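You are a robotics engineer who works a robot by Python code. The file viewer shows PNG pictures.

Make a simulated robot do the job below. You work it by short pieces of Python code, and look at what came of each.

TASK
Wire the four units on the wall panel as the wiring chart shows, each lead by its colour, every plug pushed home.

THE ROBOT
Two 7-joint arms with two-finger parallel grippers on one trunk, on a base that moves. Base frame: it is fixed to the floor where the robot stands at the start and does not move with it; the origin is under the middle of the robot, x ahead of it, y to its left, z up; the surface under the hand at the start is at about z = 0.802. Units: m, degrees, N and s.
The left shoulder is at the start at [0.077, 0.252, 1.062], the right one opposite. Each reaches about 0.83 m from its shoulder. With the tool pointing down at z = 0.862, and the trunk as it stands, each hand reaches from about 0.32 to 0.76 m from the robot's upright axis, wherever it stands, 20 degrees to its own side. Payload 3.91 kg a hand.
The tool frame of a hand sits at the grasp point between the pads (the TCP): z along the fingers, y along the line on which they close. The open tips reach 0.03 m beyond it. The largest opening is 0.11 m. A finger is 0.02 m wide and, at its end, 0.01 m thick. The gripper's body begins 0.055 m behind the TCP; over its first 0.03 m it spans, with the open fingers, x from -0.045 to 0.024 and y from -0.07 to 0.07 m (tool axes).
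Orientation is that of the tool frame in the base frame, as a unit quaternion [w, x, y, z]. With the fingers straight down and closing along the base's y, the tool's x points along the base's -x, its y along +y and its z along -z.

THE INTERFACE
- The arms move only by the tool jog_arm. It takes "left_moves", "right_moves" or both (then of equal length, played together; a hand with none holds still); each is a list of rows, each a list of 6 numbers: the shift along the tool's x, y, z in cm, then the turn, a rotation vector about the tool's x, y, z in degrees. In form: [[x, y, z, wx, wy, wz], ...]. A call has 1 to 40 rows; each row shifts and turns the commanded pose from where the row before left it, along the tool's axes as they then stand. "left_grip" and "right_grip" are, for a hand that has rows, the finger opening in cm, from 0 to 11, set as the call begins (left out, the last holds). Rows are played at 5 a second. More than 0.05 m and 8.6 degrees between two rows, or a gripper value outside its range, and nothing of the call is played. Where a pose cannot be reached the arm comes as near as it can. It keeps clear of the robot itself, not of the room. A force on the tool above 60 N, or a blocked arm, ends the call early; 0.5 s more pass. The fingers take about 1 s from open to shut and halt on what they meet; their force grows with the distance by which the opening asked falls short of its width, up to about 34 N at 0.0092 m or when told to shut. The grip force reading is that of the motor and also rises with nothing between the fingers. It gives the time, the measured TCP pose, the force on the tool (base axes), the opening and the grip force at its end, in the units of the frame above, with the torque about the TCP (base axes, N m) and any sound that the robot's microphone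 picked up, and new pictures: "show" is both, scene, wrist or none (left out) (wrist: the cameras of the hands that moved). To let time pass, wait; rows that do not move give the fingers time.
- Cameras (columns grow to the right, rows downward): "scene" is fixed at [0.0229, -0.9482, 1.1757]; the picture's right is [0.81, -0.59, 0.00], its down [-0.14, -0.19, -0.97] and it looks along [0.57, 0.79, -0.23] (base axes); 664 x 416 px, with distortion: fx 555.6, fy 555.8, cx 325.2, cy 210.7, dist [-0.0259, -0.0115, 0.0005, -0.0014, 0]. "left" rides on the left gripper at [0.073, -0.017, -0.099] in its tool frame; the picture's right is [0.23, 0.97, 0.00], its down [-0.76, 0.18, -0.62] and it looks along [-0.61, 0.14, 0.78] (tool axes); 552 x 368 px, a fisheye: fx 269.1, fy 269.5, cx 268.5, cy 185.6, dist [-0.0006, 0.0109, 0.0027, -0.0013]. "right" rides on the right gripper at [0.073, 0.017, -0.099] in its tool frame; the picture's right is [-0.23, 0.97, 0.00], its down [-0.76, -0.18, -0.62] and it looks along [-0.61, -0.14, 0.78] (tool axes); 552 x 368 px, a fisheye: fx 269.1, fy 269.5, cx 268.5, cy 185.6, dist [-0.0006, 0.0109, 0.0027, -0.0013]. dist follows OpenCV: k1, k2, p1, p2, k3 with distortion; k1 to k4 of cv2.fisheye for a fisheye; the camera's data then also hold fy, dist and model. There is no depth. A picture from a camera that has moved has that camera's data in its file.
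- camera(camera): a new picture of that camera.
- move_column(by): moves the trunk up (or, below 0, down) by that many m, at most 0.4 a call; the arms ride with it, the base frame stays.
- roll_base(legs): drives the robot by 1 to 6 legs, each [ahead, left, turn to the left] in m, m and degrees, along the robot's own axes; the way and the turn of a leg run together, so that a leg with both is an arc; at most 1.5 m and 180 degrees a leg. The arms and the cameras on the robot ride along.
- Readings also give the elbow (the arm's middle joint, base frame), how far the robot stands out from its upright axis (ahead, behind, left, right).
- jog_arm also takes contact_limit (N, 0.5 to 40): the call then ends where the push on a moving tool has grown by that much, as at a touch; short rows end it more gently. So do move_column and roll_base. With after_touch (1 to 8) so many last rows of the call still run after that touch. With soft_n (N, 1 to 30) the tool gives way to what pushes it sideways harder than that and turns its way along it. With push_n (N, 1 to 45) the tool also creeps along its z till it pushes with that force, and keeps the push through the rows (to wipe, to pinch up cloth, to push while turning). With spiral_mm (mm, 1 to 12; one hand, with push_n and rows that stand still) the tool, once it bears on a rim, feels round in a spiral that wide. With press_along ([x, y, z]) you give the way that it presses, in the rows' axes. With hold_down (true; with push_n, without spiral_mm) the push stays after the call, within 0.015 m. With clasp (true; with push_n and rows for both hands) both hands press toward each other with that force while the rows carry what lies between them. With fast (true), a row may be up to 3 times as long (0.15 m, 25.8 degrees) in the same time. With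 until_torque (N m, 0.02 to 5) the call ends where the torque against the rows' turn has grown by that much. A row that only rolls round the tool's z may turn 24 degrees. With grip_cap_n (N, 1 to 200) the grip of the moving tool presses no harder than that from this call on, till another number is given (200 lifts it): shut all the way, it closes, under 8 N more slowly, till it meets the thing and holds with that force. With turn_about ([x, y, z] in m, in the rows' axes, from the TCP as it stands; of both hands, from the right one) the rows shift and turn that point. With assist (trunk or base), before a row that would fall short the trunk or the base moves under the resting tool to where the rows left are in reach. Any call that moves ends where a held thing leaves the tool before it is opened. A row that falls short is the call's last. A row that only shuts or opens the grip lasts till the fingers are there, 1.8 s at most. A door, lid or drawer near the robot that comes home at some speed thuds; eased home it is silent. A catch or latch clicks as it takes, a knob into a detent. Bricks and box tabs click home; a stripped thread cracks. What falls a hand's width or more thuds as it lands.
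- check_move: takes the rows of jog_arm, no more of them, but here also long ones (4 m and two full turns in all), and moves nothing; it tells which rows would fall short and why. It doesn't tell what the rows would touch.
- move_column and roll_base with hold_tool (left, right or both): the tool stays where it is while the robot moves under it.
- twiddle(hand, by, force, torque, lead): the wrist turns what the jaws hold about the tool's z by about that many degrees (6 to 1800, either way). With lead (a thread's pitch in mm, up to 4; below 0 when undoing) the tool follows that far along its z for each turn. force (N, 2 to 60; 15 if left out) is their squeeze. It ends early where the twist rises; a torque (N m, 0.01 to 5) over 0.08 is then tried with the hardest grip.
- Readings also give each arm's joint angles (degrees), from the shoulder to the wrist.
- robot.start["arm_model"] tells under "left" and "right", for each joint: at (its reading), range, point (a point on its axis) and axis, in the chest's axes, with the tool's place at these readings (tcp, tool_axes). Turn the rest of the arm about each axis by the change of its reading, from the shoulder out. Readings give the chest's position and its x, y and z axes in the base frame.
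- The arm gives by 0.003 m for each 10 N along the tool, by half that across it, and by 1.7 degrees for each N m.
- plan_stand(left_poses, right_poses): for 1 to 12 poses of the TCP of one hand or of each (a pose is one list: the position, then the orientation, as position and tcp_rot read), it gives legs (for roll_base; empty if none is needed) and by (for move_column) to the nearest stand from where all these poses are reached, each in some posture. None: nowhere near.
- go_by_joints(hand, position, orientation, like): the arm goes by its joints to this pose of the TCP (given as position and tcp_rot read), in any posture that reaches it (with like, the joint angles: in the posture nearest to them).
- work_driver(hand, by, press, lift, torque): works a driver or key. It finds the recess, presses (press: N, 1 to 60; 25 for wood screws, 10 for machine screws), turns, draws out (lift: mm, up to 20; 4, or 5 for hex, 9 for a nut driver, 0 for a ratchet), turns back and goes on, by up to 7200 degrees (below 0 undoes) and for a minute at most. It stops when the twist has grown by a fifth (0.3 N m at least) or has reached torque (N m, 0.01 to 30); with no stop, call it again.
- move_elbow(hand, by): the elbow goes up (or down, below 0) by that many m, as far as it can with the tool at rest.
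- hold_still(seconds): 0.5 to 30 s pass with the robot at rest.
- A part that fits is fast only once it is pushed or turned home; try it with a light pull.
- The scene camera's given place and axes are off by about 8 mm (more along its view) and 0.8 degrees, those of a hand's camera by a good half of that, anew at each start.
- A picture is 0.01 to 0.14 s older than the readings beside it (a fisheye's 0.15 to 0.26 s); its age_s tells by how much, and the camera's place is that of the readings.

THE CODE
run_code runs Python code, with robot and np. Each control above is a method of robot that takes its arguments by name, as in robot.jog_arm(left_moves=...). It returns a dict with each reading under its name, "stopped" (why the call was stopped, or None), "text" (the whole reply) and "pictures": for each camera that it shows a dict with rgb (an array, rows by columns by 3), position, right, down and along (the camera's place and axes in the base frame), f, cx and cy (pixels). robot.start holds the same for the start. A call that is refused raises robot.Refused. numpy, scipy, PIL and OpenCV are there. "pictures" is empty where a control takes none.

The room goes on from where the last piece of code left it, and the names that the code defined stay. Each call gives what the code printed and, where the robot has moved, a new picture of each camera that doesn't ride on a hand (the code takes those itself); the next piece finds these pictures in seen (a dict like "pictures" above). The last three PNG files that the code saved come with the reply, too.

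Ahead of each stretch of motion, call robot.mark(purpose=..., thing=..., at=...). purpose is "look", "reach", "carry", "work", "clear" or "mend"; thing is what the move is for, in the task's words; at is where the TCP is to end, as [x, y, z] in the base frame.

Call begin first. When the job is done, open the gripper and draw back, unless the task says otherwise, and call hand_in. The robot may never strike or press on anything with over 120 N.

Request:
begin()

```text
The code runs in /workdir/runs/start0.
t: 0.0
left_position: [0.4946, 0.0619, 1.137]
left_tcp_rot: [0.001, -0.001, 1.0, 0.0]
left_ft_force: [-0.1, -0.1, 0.9]
left_wrist_torque: [0.02, 0.01, -0.01]
left_gripper_width: 0.1098
left_grip_force: 0.1
left_joint angles: [143.2, 15.4, -72.6, 79.7, 107.6, -115.2, 71.5]
left_elbow: [0.3815, 0.3122, 1.1867]
right_position: [0.328, -0.2821, 1.1822]
right_tcp_rot: [0.0, 0.0, 1.0, 0.0]
right_ft_force: [-0.3, -0.8, -1.0]
right_wrist_torque: [0.03, -0.03, -0.01]
right_gripper_width: 0.11
right_grip_force: 0.0
right_joint angles: [32.6, 133.9, 38.7, 114.0, 145.6, -97.7, 44.0]
right_elbow: [0.0965, -0.4808, 1.304]
trunk travel left (down, up): [-0.325, 0.189]
robot x, y, heading: [0.0008, -0.0008, 0.0]
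stands out: [0.542, 0.311, 0.387, 0.559]
chest position: [0.0589, -0.0006, 1.0738]
chest axes: [[0.8457, 0.0, -0.5337], [0.0, 1.0, 0.0], [0.5337, 0.0, 0.8457]]
at 0 s; pictures: scene
```

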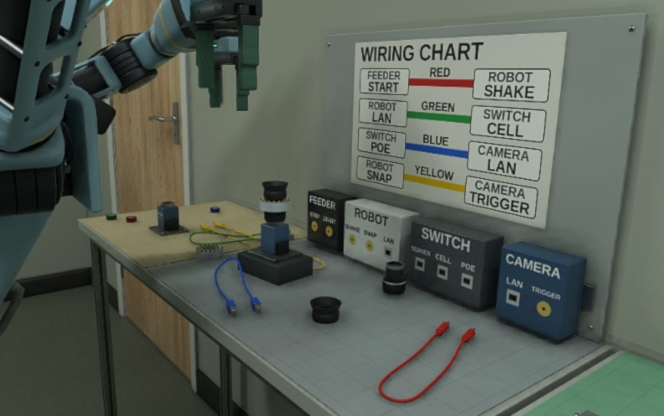

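```python
from PIL import Image
import cv2, json
print(robot.start.keys())
print(robot.start['arm_model'])
P={}
for c in ['scene','left','right']:
    r=robot.camera(camera=c)
    p=r['pictures'][c]
    P[c]=p
    print(c,{k:v for k,v in p.items() if k!='rgb'})
    im=Image.fromarray(p['rgb'])
    im.resize((im.width*2,im.height*2),Image.LANCZOS).save(f'{c}0.png')
print(r['text'])
```

```text
dict_keys(['stopped', 'text', 't', 'left_position', 'left_tcp_rot', 'left_ft_force', 'left_wrist_torque', 'left_gripper_width', 'left_grip_force', 'left_joint angles', 'left_elbow', 'right_position', 'right_tcp_rot', 'right_ft_force', 'right_wrist_torque', 'right_gripper_width', 'right_grip_force', 'right_joint angles', 'right_elbow', 'trunk travel left (down, up)', 'robot x, y, heading', 'stands out', 'chest position', 'chest axes', 'pictures', 'arm_model'])
{'left': {'at': [143.19, 15.39, -72.59, 79.71, 107.57, -115.17, 71.51], 'range': [[-66.0, 170.0], [-23.0, 147.0], [-147.0, 147.0], [2.0, 144.0], [-164.0, 164.0], [-115.0, 115.0], [-172.0, 172.0]], 'point': [[0.02, 0.182, 0.0], [0.02, 0.252, 0.0], [0.0777, 0.2785, 0.0771], [0.2096, 0.3127, 0.2684], [0.2288, 0.2412, 0.3396], [0.2323, 0.062, 0.4469], [0.2616, 0.062, 0.4004]], 'axis': [[0.0, -1.0, 0.0], [-0.8007, 0.0, 0.5991], [-0.5776, -0.2654, -0.7719], [0.8116, -0.2884, -0.5081], [-0.0168, 0.8578, -0.5138], [-0.8018, -0.3185, -0.5056], [-0.5335, 0.0003, 0.8458]], 'slides': [False, False, False, False, False, False, False], 'tcp': [0.3337, 0.0619, 0.2862], 'tool_axes': [[-0.8458, -0.0014, -0.5335], [-0.001, 1.0, -0.0011], [0.5335, -0.0003, -0.8458]]}, 'right': {'at': [32.6, 133.87, 38.65, 113.97, 145.62, -97.7, 43.99], 'range': [[-66.0, 170.0], [-23.0, 147.0], [-147.0, 147.0], [2.0, 144.0], [-164.0, 164.0], [-115.0, 115.0], [-172.0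, 172.0]], 'point': [[0.02, -0.182, 0.0], [0.02, -0.252, 0.0], [-0.0173, -0.324, 0.0583], [-0.0918, -0.4789, 0.2183], [-0.0448, -0.4257, 0.2926], [0.0662, -0.2819, 0.3958], [0.0956, -0.2819, 0.3493]], 'axis': [[0.0, -1.0, 0.0], [-0.8424, 0.0, -0.5388], [-0.3734, -0.7209, 0.5839], [-0.8295, 0.5413, 0.1377], [0.5312, 0.6884, 0.4939], [0.5872, -0.7194, 0.3711], [0.5341, -0.0001, -0.8454]], 'slides': [False, False, False, False, False, False, False], 'tcp': [0.1677, -0.282, 0.2352], 'tool_axes': [[-0.8454, -0.0002, -0.5341], [-0.0001, 1.0, -0.0002], [0.5341, -0.0001, -0.8454]]}}
scene {'position': array([ 0.0229, -0.9482,  1.1757]), 'right': array([ 0.811 , -0.5851,  0.    ]), 'down': array([-0.1363, -0.189 , -0.9725]), 'along': array([ 0.569 ,  0.7887, -0.233 ]), 'f': 555.6, 'cx': 325.2, 'cy': 210.7, 'fy': 555.8, 'dist': array([-0.0259, -0.0115,  0.0005, -0.0014,  0.    ]), 'model': 'radial', 'age_s': 0.097}
left {'position': array([0.4219, 0.0451, 1.2365]), 'right': array([-2.291e-01,  9.734e-01, -3.000e-04]), 'down': array([0.7615, 0.1794, 0.6229]), 'along': array([ 0.6064,  0.1425, -0.7823]), 'f': 269.1, 'cx': 268.5, 'cy': 185.6, 'fy': 269.5, 'dist': array([-0.0006,  0.0109,  0.0027, -0.0013]), 'model': 'fisheye', 'age_s': 0.203}
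right {'position': array([ 0.2543, -0.2645,  1.2805]), 'right': array([ 2.289e-01,  9.735e-01, -1.000e-04]), 'down': array([ 0.7609, -0.1789,  0.6238]), 'along': array([ 0.6072, -0.1429, -0.7817]), 'f': 269.1, 'cx': 268.5, 'cy': 185.6, 'fy': 269.5, 'dist': array([-0.0006,  0.0109,  0.0027, -0.0013]), 'model': 'fisheye', 'age_s': 0.249}
taken
at 0 s; pictures: scene0.png, left0.png, right0.png
```

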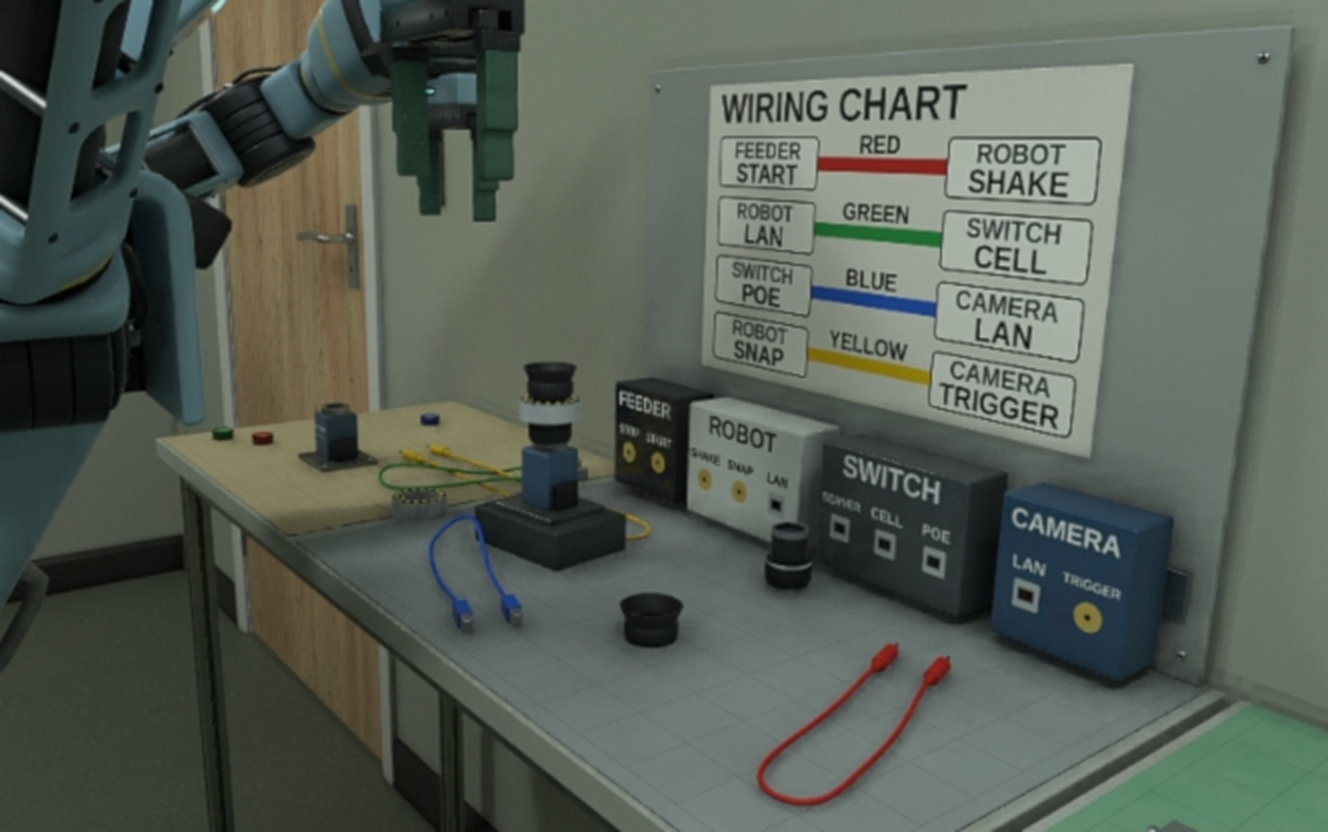

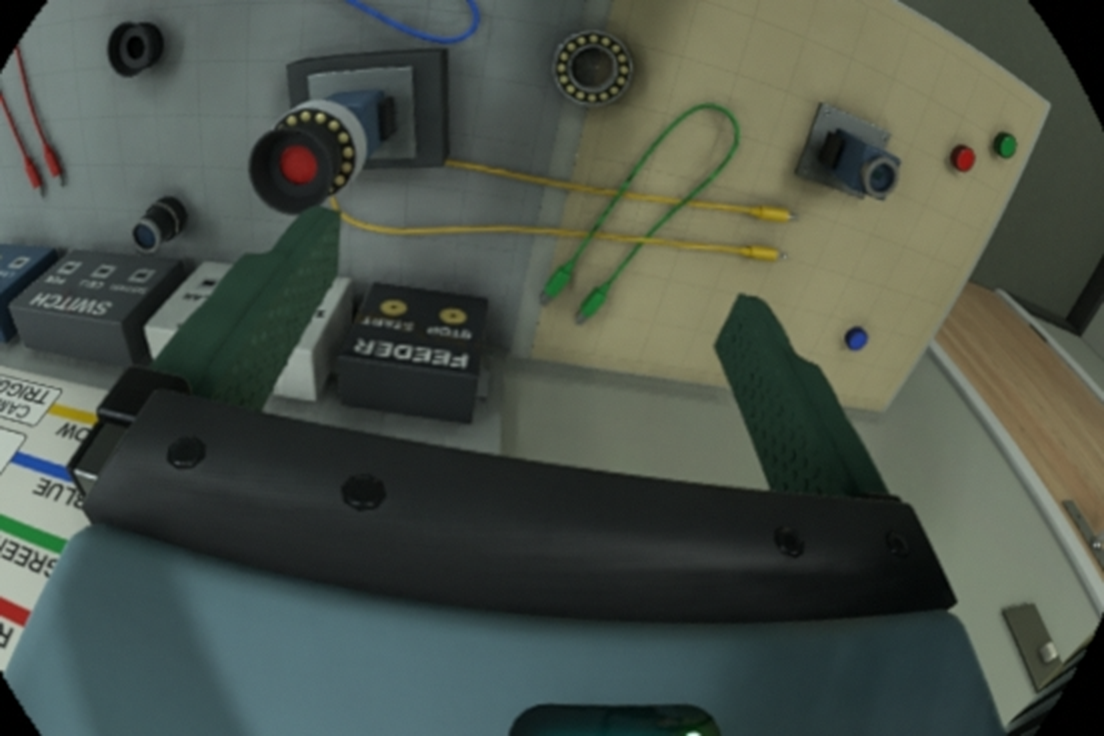

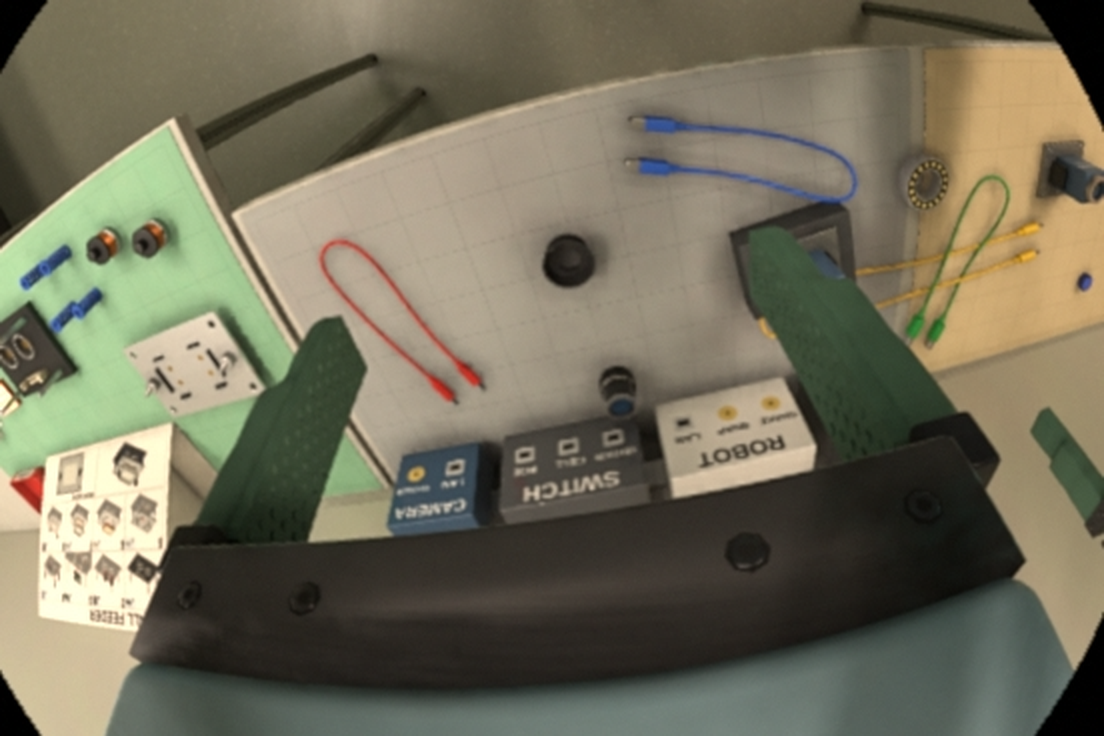

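```python
from scipy.spatial.transform import Rotation as Rot
from scipy.optimize import least_squares
np.set_printoptions(precision=4,suppress=True)
def K(p): return np.array([[p['f'],0,p['cx']],[0,p['fy'],p['cy']],[0,0,1.]])
def RC(p): return np.array([p['right'],p['down'],p['along']]).T
def ray(p,uv):
    uv=np.array(uv,float).reshape(1,1,2)
    if p['model']=='fisheye':
        x=(uv[0,0,0]-p['cx'])/p['f']; y=(uv[0,0,1]-p['cy'])/p['fy']
        td=np.hypot(x,y); k=p['dist']; th=td
        for i in range(20):
            fv=th*(1+k[0]*th**2+k[1]*th**4+k[2]*th**6+k[3]*th**8)-td
            th-=fv/(1+3*k[0]*th**2+5*k[1]*th**4+7*k[2]*th**6+9*k[3]*th**8)
        d=np.array([np.sin(th)*x/max(td,1e-9),np.sin(th)*y/max(td,1e-9),np.cos(th)])
    else:
        n=cv2.undistortPoints(uv,K(p),np.array(p['dist']))[0,0]
        d=np.array([n[0],n[1],1.])
    d=RC(p)@d
    return np.array(p['position']),d/np.linalg.norm(d)
def proj(p,X):
    X=np.atleast_2d(np.array(X,float))
    c=(X-p['position'])@RC(p)
    if p['model']=='fisheye':
        r=np.hypot(c[:,0],c[:,1]); th=np.arctan2(r,c[:,2]); k=p['dist']
        td=th*(1+k[0]*th**2+k[1]*th**4+k[2]*th**6+k[3]*th**8)
        r=np.maximum(r,1e-12)
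        return np.c_[p['cx']+p['f']*td*c[:,0]/r,p['cy']+p['fy']*td*c[:,1]/r]
    else:
        return cv2.projectPoints(c,np.zeros(3),np.zeros(3),K(p),np.array(p['dist']))[0][:,0,:]
def onz(p,uv,z):
    o,d=ray(p,uv); return o+d*(z-o[2])/d[2]
def onx(p,uv,x):
    o,d=ray(p,uv); return o+d*(x-o[0])/d[0]
def tri(obs):
    A=np.zeros((3,3));b=np.zeros(3)
    for p,uv in obs:
        o,d=ray(p,uv); M=np.eye(3)-np.outer(d,d); A+=M;b+=M@o
    X=np.linalg.solve(A,b)
    return X,[np.round(proj(p,X)[0]-np.array(uv),1) for p,uv in obs]
from PIL import ImageDraw
def crop(p,box,s,name,pts=None,grid=10):
    x0,y0,x1,y1=box
    im=Image.fromarray(p['rgb']).crop(box).resize((int((x1-x0)*s),int((y1-y0)*s)),Image.BICUBIC)
    d=ImageDraw.Draw(im)
    if grid:
        for x in range((x0//grid+1)*grid,x1,grid):
            X=(x-x0+.5)*s; d.line([X,0,X,6],fill=(255,255,0)); 
            if x%(2*grid)==0: d.text((X+2,6),str(x),fill=(255,255,0))
        for y in range((y0//grid+1)*grid,y1,grid):
            Y=(y-y0+.5)*s; d.line([0,Y,6,Y],fill=(255,255,0)); 
            if y%(2*grid)==0: d.text((8,Y-5),str(y),fill=(255,255,0))
    if pts is not None:
        for u,v in pts:
            X=(u-x0+.5)*s;Y=(v-y0+.5)*s
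            d.line([X-5,Y,X+5,Y],fill=(255,0,255));d.line([X,Y-5,X,Y+5],fill=(255,0,255))
    im.save(name); return im
P0=dict(P)
crop(P['scene'],(295,175,455,305),8,'a.png')
crop(P['scene'],(430,215,600,355),8,'b.png')
crop(P['right'],(185,170,425,280),6,'c.png')
```

```text
at 0 s; pictures: a.png, b.png, c.png
```

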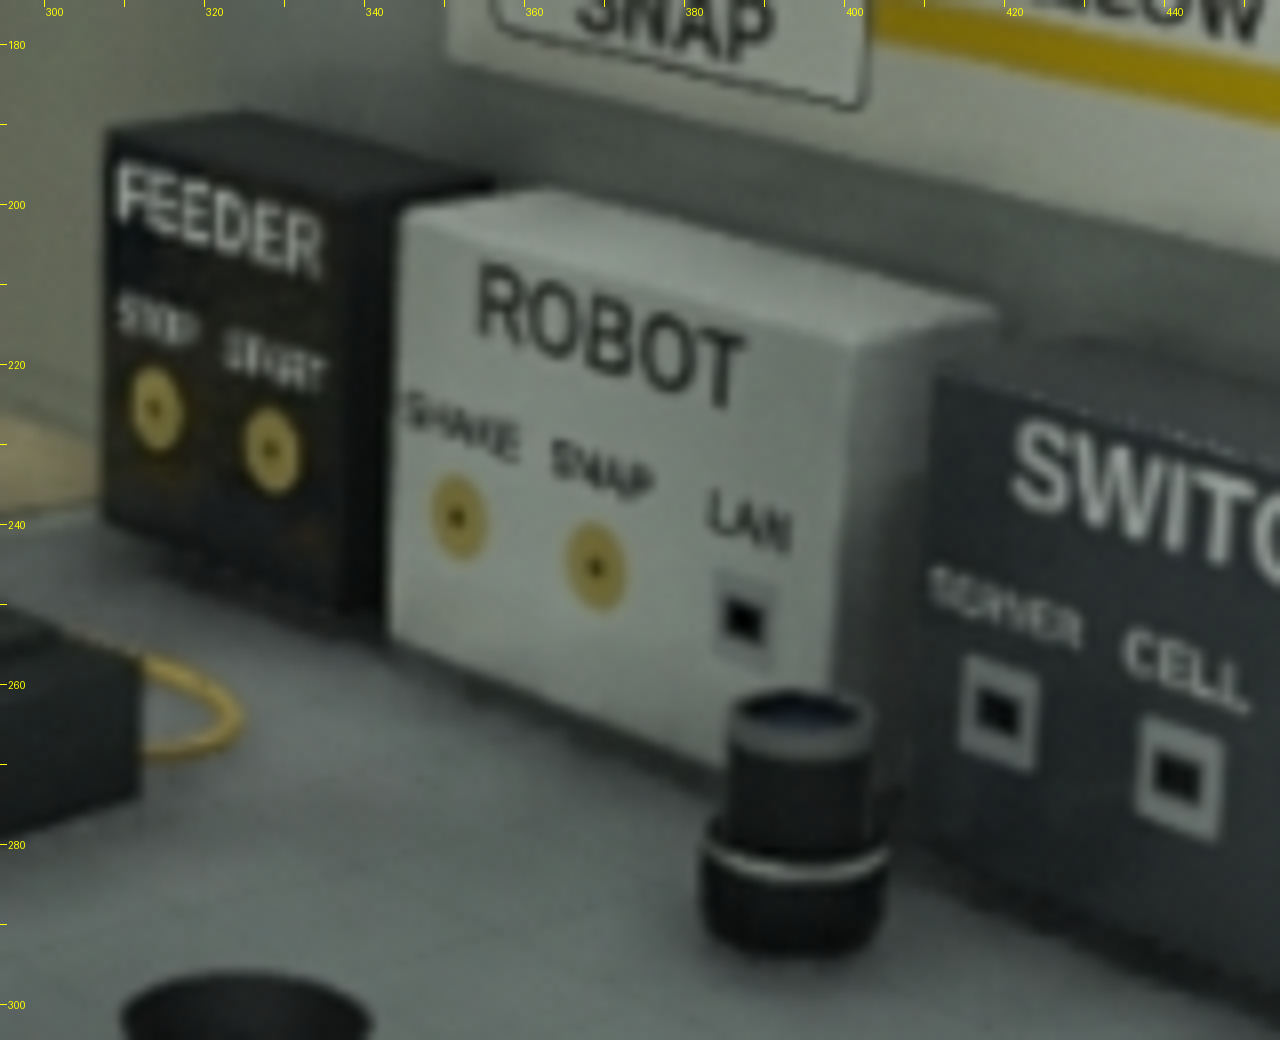

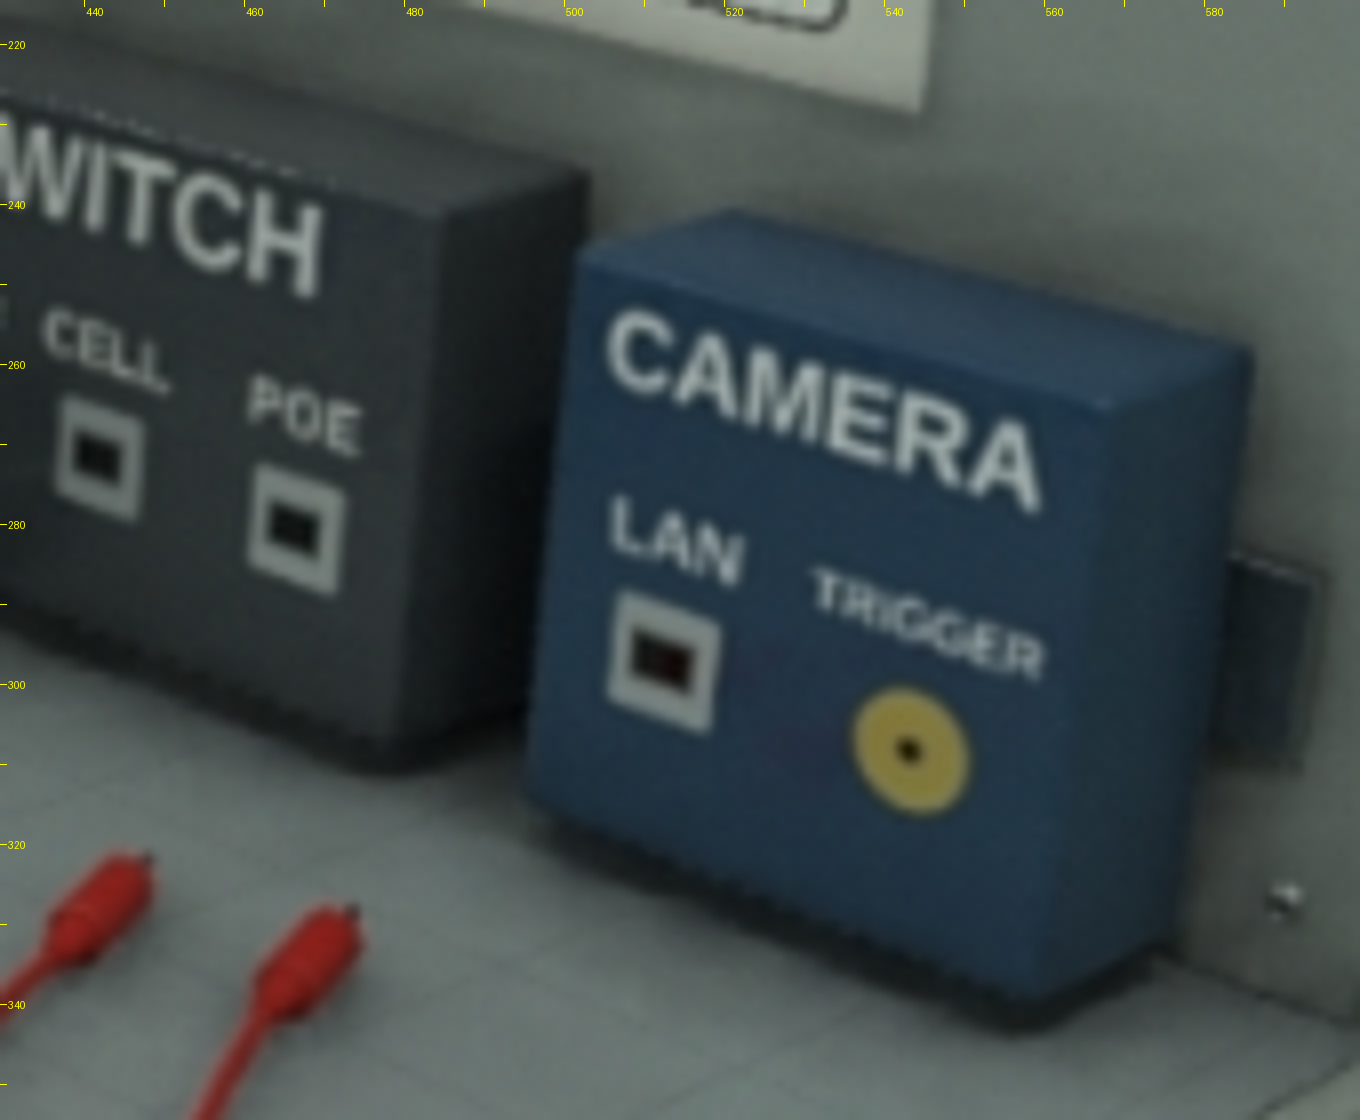

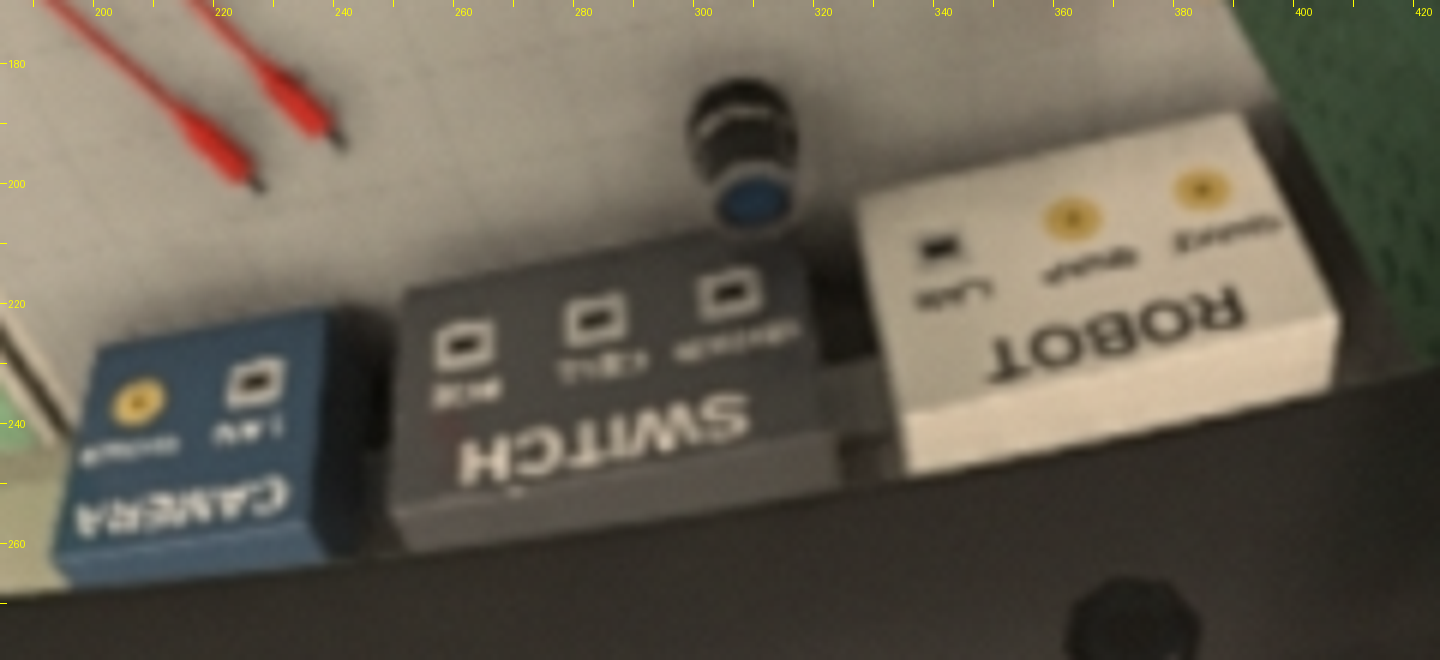

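```python
crop(P['left'],(0,80,260,220),5.5,'a.png')
crop(P['left'],(210,10,460,190),5.5,'b.png')
crop(P['right'],(300,40,552,190),5.5,'c.png')
```

```text
at 0 s; pictures: a.png, b.png, c.png
```

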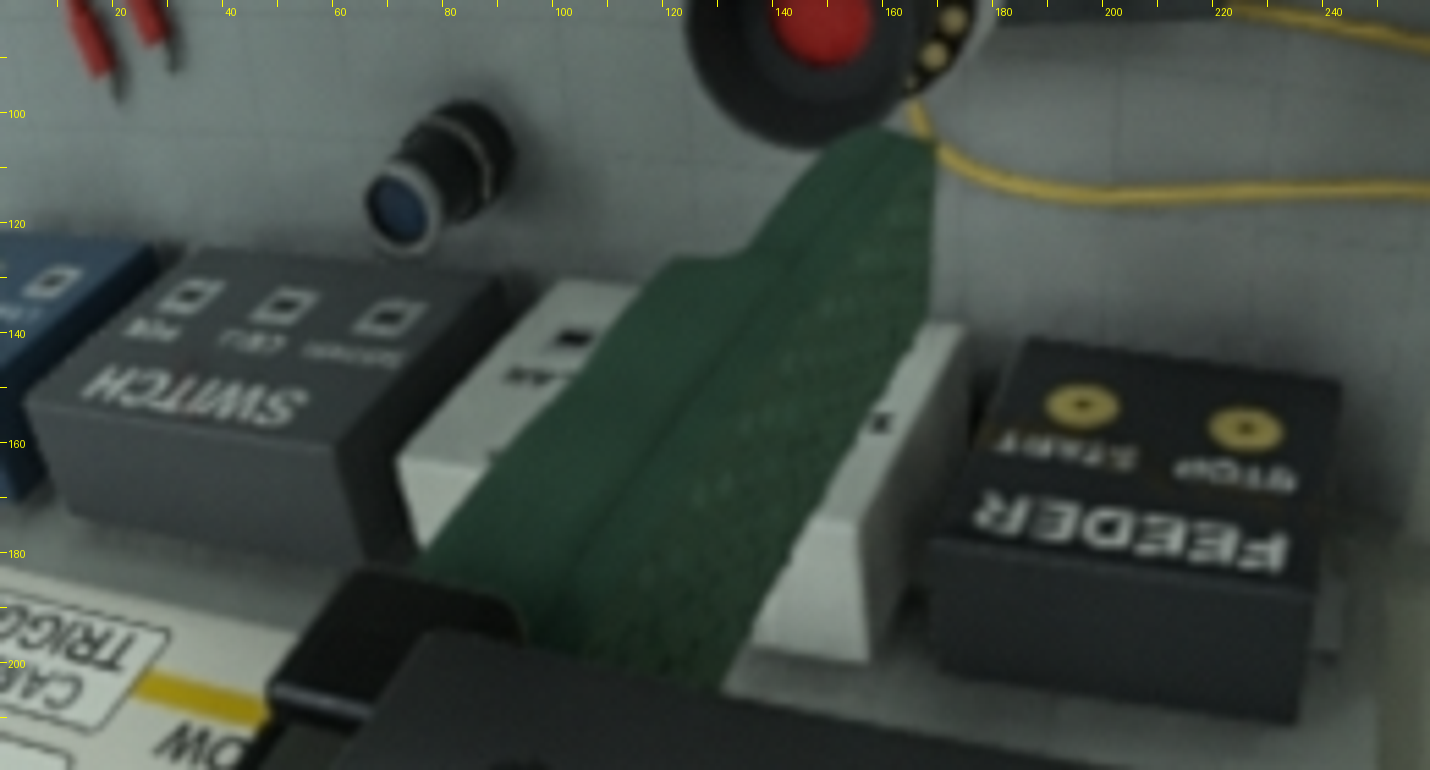

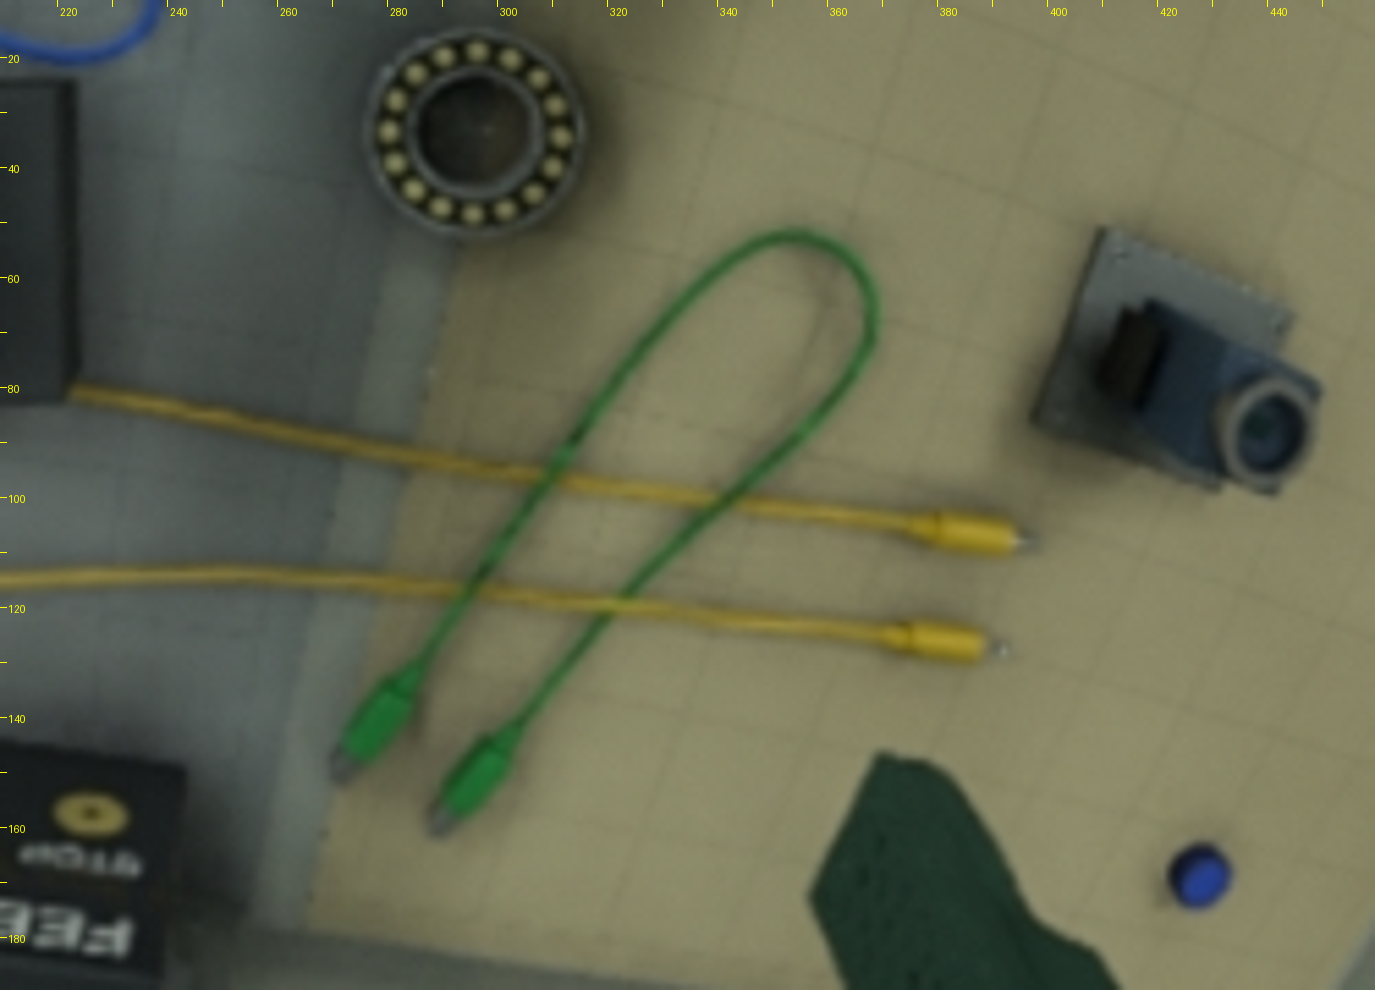

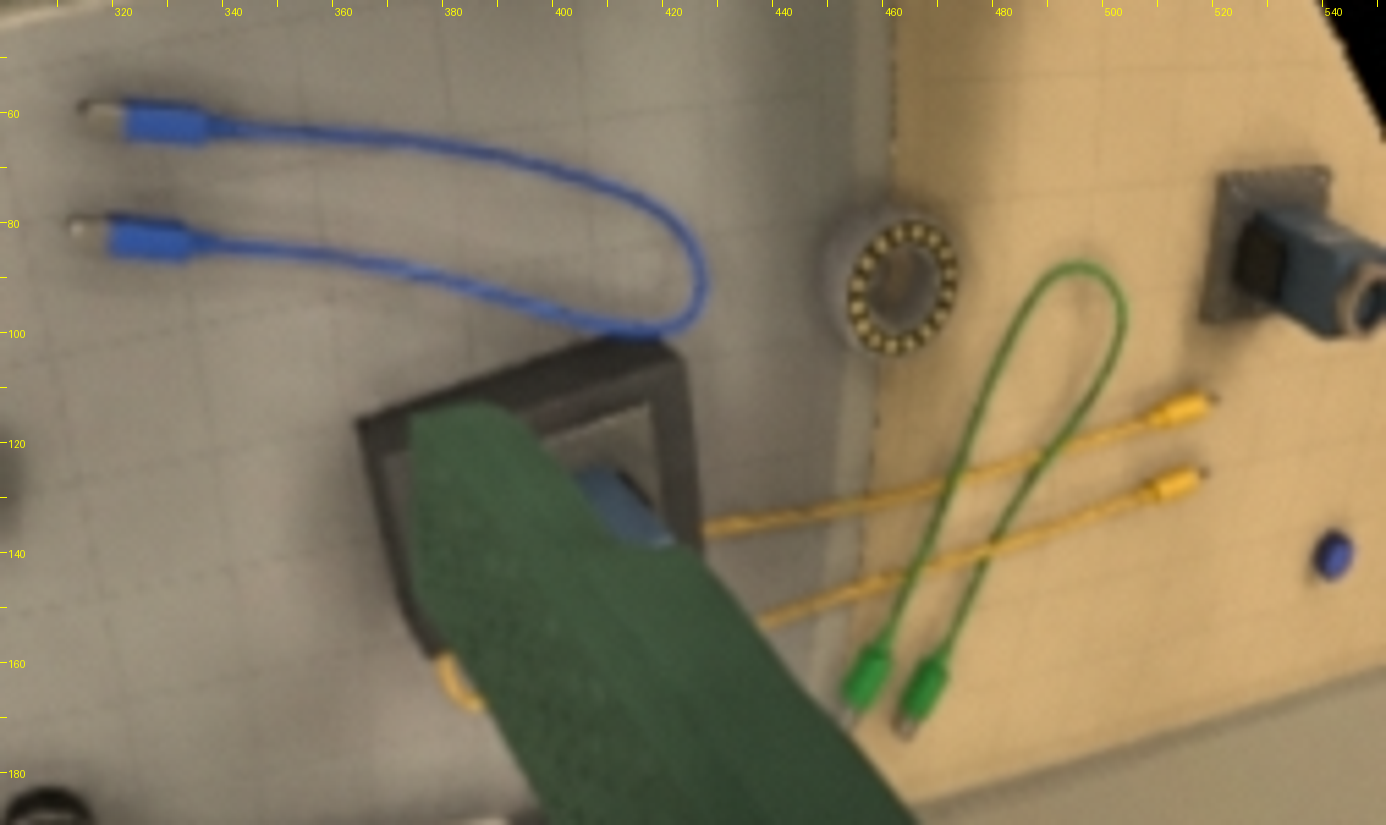

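```python
S,L,R=P0['scene'],P0['left'],P0['right']
def cp(box0,s,X,Y): return (box0[0]+X/s-.5,box0[1]+Y/s-.5)
sa=lambda X,Y:cp((295,175),8,X,Y)
sb=lambda X,Y:cp((430,215),8,X,Y)
rc=lambda X,Y:cp((185,170),6,X,Y)
la=lambda X,Y:cp((0,80),5.5,X,Y)
lb=lambda X,Y:cp((210,10),5.5,X,Y)
rd=lambda X,Y:cp((300,40),5.5,X,Y)
h=lambda X,Y:(X/2-.5,Y/2-.5)
obs={
'STOP':[('scene',sa(155,408)),('left',la(1246,429))],
'START':[('scene',sa(271,450)),('left',la(1083,405))],
'SHAKE':[('scene',sa(458,517)),('right',rc(1202,190))],
'SNAP':[('scene',sa(596,567)),('right',rc(1073,218))],
'RLAN':[('scene',sa(744,620)),('right',rc(939,248)),('left',la(574,339))],
'SERVER':[('scene',sa(998,713)),('right',rc(730,293)),('left',la(389,317))],
'CELL':[('scene',sa(1179,777)),('right',rc(596,319)),('left',la(285,305))],
'POE':[('scene',sb(295,529)),('right',rc(464,344)),('left',la(189,296))],
'CLAN':[('scene',sb(664,662)),('right',rc(256,382)),('left',la(53,281))],
'TRIG':[('scene',sb(910,751)),('right',rc(138,402))],
'red1tip':[('scene',sb(150,856)),('right',rc(343,150)),('left',la(175,70))],
'red2tip':[('scene',sb(355,908)),('right',rc(263,191)),('left',la(120,98))],
'lenstop':[('scene',sa(801,711)),('right',rc(755,202)),('left',la(401,206))],
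'ring':[('right',rd(902,287)),('left',lb(475,132)),('scene',h(418,497))],
'bluebtn':[('right',rd(1335,557)),('left',lb(1204,880)),('scene',h(430,417))],
'y1tip':[('right',rd(1217,400)),('left',lb(1037,543))],
'y2tip':[('right',rd(1207,473)),('left',lb(1012,650))],
'g1tip':[('right',rd(846,724)),('left',lb(338,777))],
'g2tip':[('right',rd(903,738)),('left',lb(436,833))],
'b1tip':[('right',rd(80,115)),('scene',h(467,631))],
'b2tip':[('right',rd(70,233)),('scene',h(517,625))],
'redbtn':[('left',h(963,159)),('scene',h(262,435))],
'greenbtn':[('left',h(1006,146)),('scene',h(222,431))],
'towertop':[('left',h(293,170)),('scene',h(550,367))],
}
for k,v in obs.items():
    X,e=tri([(P0[c],uv) for c,uv in v]); print(k,X,e)
```

```text
STOP [0.686  0.0271 0.8544] [array([-3.6,  2.4]), array([-2.9,  4.7])]
START [ 0.6882 -0.025   0.8538] [array([-3.5,  2.5]), array([-2.7,  4.5])]
SHAKE [ 0.7001 -0.0946  0.8517] [array([-2.2,  1.7]), array([-0.5,  2.4])]
SNAP [ 0.7018 -0.1473  0.8511] [array([-2.2,  1.8]), array([-0.4,  2.3])]
RLAN [ 0.6951 -0.204   0.8533] [array([-4. ,  1.9]), array([-1.9,  0.5]), array([-0.5,  3.6])]
SERVER [ 0.6985 -0.2854  0.8529] [array([-3.7,  1.6]), array([-2. ,  0.2]), array([-0.2,  3.2])]
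CELL [ 0.7006 -0.3376  0.8527] [array([-3.6,  1.7]), array([-1.9,  0.2]), array([-0.1,  3. ])]
POE [ 0.7026 -0.3903  0.8527] [array([-3.2,  1.4]), array([-1.8,  0.1]), array([0.1, 2.5])]
CLAN [ 0.7062 -0.4775  0.8521] [array([-2.8,  1.3]), array([-1.6, -0.1]), array([0.1, 2.2])]
TRIG [ 0.713  -0.5292  0.8511] [array([-0.8,  0.9]), array([-0.1,  0.6])]
red1tip [ 0.6299 -0.4193  0.8108] [array([-3.6,  1.9]), array([-1.3, -0. ]), array([-0.5,  2.8])]
red2tip [ 0.644  -0.4572  0.8103] [array([-3.7,  2.1]), array([-1.3,  0.2]), array([-0.4,  2.6])]
lenstop [ 0.6519 -0.2695  0.8569] [array([-4.6,  2.5]), array([-1.8,  0.7]), array([-0.8,  3.9])]
ring [0.4614 0.0906 0.8316] [array([-0.5,  1.8]), array([-2.8,  3.5]), array([-5.2,  0.7])]
bluebtn [0.6292 0.4327 0.8282] [array([-0.8,  1.3]), array([-3. ,  3.3]), array([-5.3,  0.6])]
y1tip [0.5223 0.2962 0.8297] [array([ 0.4, -0.6]), array([-0.9,  0.6])]
y2tip [0.5615 0.3071 0.8257] [array([ 0.6, -0.9]), array([-1.2,  1. ])]
g1tip [0.6662 0.1056 0.8235] [array([ 0.2, -1. ]), array([-0.8,  1.1])]
g2tip [0.6802 0.1421 0.8245] [array([ 0.3, -1.3]), array([-1. ,  1.4])]
b1tip [ 0.3711 -0.2124  0.816 ] [array([-0.5,  2.8]), array([-3.2,  0.9])]
b2tip [ 0.4101 -0.2219  0.8141] [array([-0.5,  2.7]), array([-3.,  1.])]
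redbtn [0.4094 0.4285 0.8398] [array([-2.6,  1.7]), array([-2.4, -0.8])]
greenbtn [0.3739 0.4726 0.8414] [array([-2.1,  1.2]), array([-2. , -0.8])]
towertop [ 0.5306 -0.0676  0.9807] [array([-5.5,  8.9]), array([-5.2,  2.9])]
at 0 s; pictures: none, as the robot has not moved
```

```python
def corr(p,c):
    q=dict(p); Rm=RC(p)
    # correction in camera frame
    R2=Rm@Rot.from_rotvec(c[3:]).as_matrix()
    q['position']=np.array(p['position'])+Rm@c[:3]
    q['right'],q['down'],q['along']=R2.T
    return q
names=list(obs)
X0={k:tri([(P0[c],uv) for c,uv in v])[0] for k,v in obs.items()}
socks=['STOP','START','SHAKE','SNAP','RLAN','SERVER','CELL','POE','CLAN','TRIG']
tips=[k for k in names if k.endswith('tip')]
def res(x):
    cs={'scene':x[0:6],'left':x[6:12],'right':x[12:18]}
    Q={c:corr(P0[c],cs[c]) for c in cs}
    X=dict(zip(names,x[18:].reshape(-1,3)))
    r=[]
    for k,v in obs.items():
        sg=0.3 if k in socks else 0.9
        if k=='towertop': sg=3
        for c,uv in v: r+=list((proj(Q[c],X[k])[0]-uv)/sg)
    r+=list(cs['scene'][:3]/0.006)+list(cs['scene'][3:]/np.radians(0.6))
    for c in ['left','right']: r+=list(cs[c][:3]/0.003)+list(cs[c][3:]/np.radians(0.35))
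    zs=np.array([X[k][2] for k in socks]); r+=list((zs-zs.mean())/0.0004)
    xs=np.array([X[k][0] for k in socks]); ys=np.array([X[k][1] for k in socks])
    pf=np.polyfit(ys,xs,1); r+=list((xs-np.polyval(pf,ys))/0.0005)
    r+=[(X[k][2]-0.809)/0.002 for k in tips]
    return np.array(r)
x0=np.r_[np.zeros(18),np.array([X0[k] for k in names]).ravel()]
sol=least_squares(res,x0,loss='soft_l1')
x=sol.x
print(sol.cost)
CS={'scene':x[0:6],'left':x[6:12],'right':x[12:18]}
for c in CS: print(c,CS[c][:3]*1000,np.degrees(CS[c][3:]))
XB=dict(zip(names,x[18:].reshape(-1,3)))
Q0={c:corr(P0[c],CS[c]) for c in CS}
for k in names: print(k,XB[k],[np.round(proj(Q0[c],XB[k])[0]-uv,1) for c,uv in obs[k]])
```

```text
7.391508512080026
scene [-5.8949  2.7182 -1.435 ] [-0.2308 -0.5274 -0.7287]
left [0.8363 2.1028 0.4099] [-0.0594  0.1787  0.2192]
right [-1.5709 -1.1335  1.6751] [ 0.3478  0.0608 -0.1262]
STOP [0.6797 0.0335 0.8512] [array([ 0., -0.]), array([-0., -0.])]
START [ 0.6818 -0.0187  0.8511] [array([-0., -0.]), array([-0.,  0.])]
SHAKE [ 0.6852 -0.0957  0.8512] [array([ 0., -0.]), array([-0. , -0.1])]
SNAP [ 0.6873 -0.1478  0.8511] [array([-0.1, -0. ]), array([-0. ,  0.1])]
RLAN [ 0.6894 -0.2001  0.8512] [array([0., 0.]), array([0. , 0.1]), array([ 0. , -0.1])]
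SERVER [ 0.6928 -0.2811  0.8512] [array([ 0. , -0.1]), array([-0.1, -0.1]), array([ 0.1, -0. ])]
CELL [ 0.695  -0.3331  0.8512] [array([-0.1,  0. ]), array([-0.1,  0. ]), array([0. , 0.1])]
POE [ 0.6972 -0.3854  0.8512] [array([ 0.1, -0.1]), array([-0. ,  0.1]), array([ 0.2, -0.2])]
CLAN [ 0.7009 -0.4722  0.8511] [array([-0., -0.]), array([-0., -0.]), array([-0.1, -0. ])]
TRIG [ 0.7029 -0.5241  0.8513] [array([0.1, 0. ]), array([ 0.2, -0.1])]
red1tip [ 0.6256 -0.4153  0.8089] [array([-0.1,  0.2]), array([ 0.2, -0.1]), array([-0.5,  0.3])]
red2tip [ 0.6398 -0.4529  0.8089] [array([-0.4,  0.4]), array([0.1, 0.2]), array([-0.5,  0.4])]
lenstop [ 0.6468 -0.2657  0.8547] [array([-0.6,  0.6]), array([0.1, 0.2]), array([-0.4,  0.5])]
ring [0.4578 0.0979 0.8203] [array([0.1, 0.2]), array([-0.1, -0. ]), array([-0.1,  0.1])]
bluebtn [0.6317 0.4567 0.8114] [array([0.3, 0.1]), array([-0.2,  0. ]), array([-0.2,  0.1])]
y1tip [0.5285 0.3148 0.8093] [array([-0.2, -0.4]), array([-0. ,  0.3])]
y2tip [0.5679 0.3236 0.8089] [array([ 0.4, -0.4]), array([-0.3,  0.2])]
g1tip [0.6742 0.1122 0.8093] [array([-0.4,  0.1]), array([ 0.2, -0. ])]
g2tip [0.6891 0.1504 0.8093] [array([-0.3, -0.3]), array([0.1, 0.2])]
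b1tip [ 0.3637 -0.2109  0.8093] [array([ 0.1, -0.2]), array([0.2, 0.1])]
b2tip [ 0.4024 -0.2207  0.8088] [array([ 0. , -0.3]), array([ 0.2, -0.1])]
redbtn [0.4043 0.4629 0.8159] [array([ 0.3, -0.2]), array([0.4, 0.1])]
greenbtn [0.3671 0.5122 0.8158] [array([ 0.2, -0.1]), array([0.3, 0.1])]
towertop [ 0.5239 -0.0613  0.9765] [array([-0.4,  0.6]), array([-1.2,  0.6])]
at 0 s; pictures: none, as the robot has not moved
```

```python
def ortho(p,z,xr,yr,res_,name=None,grid=0.05):
    # image: up = +x , right = -y
    xs=np.arange(xr[1],xr[0],-res_); ys=np.arange(yr[1],yr[0],-res_)
    Xg,Yg=np.meshgrid(xs,ys,indexing='ij')
    W=np.c_[Xg.ravel(),Yg.ravel(),np.full(Xg.size,z)]
    uv=proj(p,W).astype(np.float32).reshape(len(xs),len(ys),2)
    im=cv2.remap(p['rgb'],uv[...,0],uv[...,1],cv2.INTER_CUBIC)
    im=Image.fromarray(im); d=ImageDraw.Draw(im)
    if grid:
        for gx in np.arange(np.ceil(xr[0]/grid)*grid,xr[1],grid):
            r=(xr[1]-gx)/res_; d.text((2,r-5),f'{gx:.3f}',fill=(255,255,0))
            for gy in np.arange(np.ceil(yr[0]/grid)*grid,yr[1],grid):
                c=(yr[1]-gy)/res_; d.line([c-3,r,c+3,r],fill=(255,0,255)); d.line([c,r-3,c,r+3],fill=(255,0,255))
        for gy in np.arange(np.ceil(yr[0]/grid)*grid,yr[1],grid):
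            c=(yr[1]-gy)/res_; d.text((c-12,2),f'{gy:.3f}',fill=(255,255,0))
    if name: im.save(name)
    return im
ortho(Q0['left'],0.806,(0.3,0.8),(-0.4,0.55),0.00065,'a.png')
ortho(Q0['right'],0.806,(0.28,0.78),(-0.68,0.35),0.0007,'b.png')
ortho(Q0['scene'],0.806,(0.28,0.78),(-0.68,0.35),0.0007,'c.png')
```

```text
at 0 s; pictures: a.png, b.png, c.png
```

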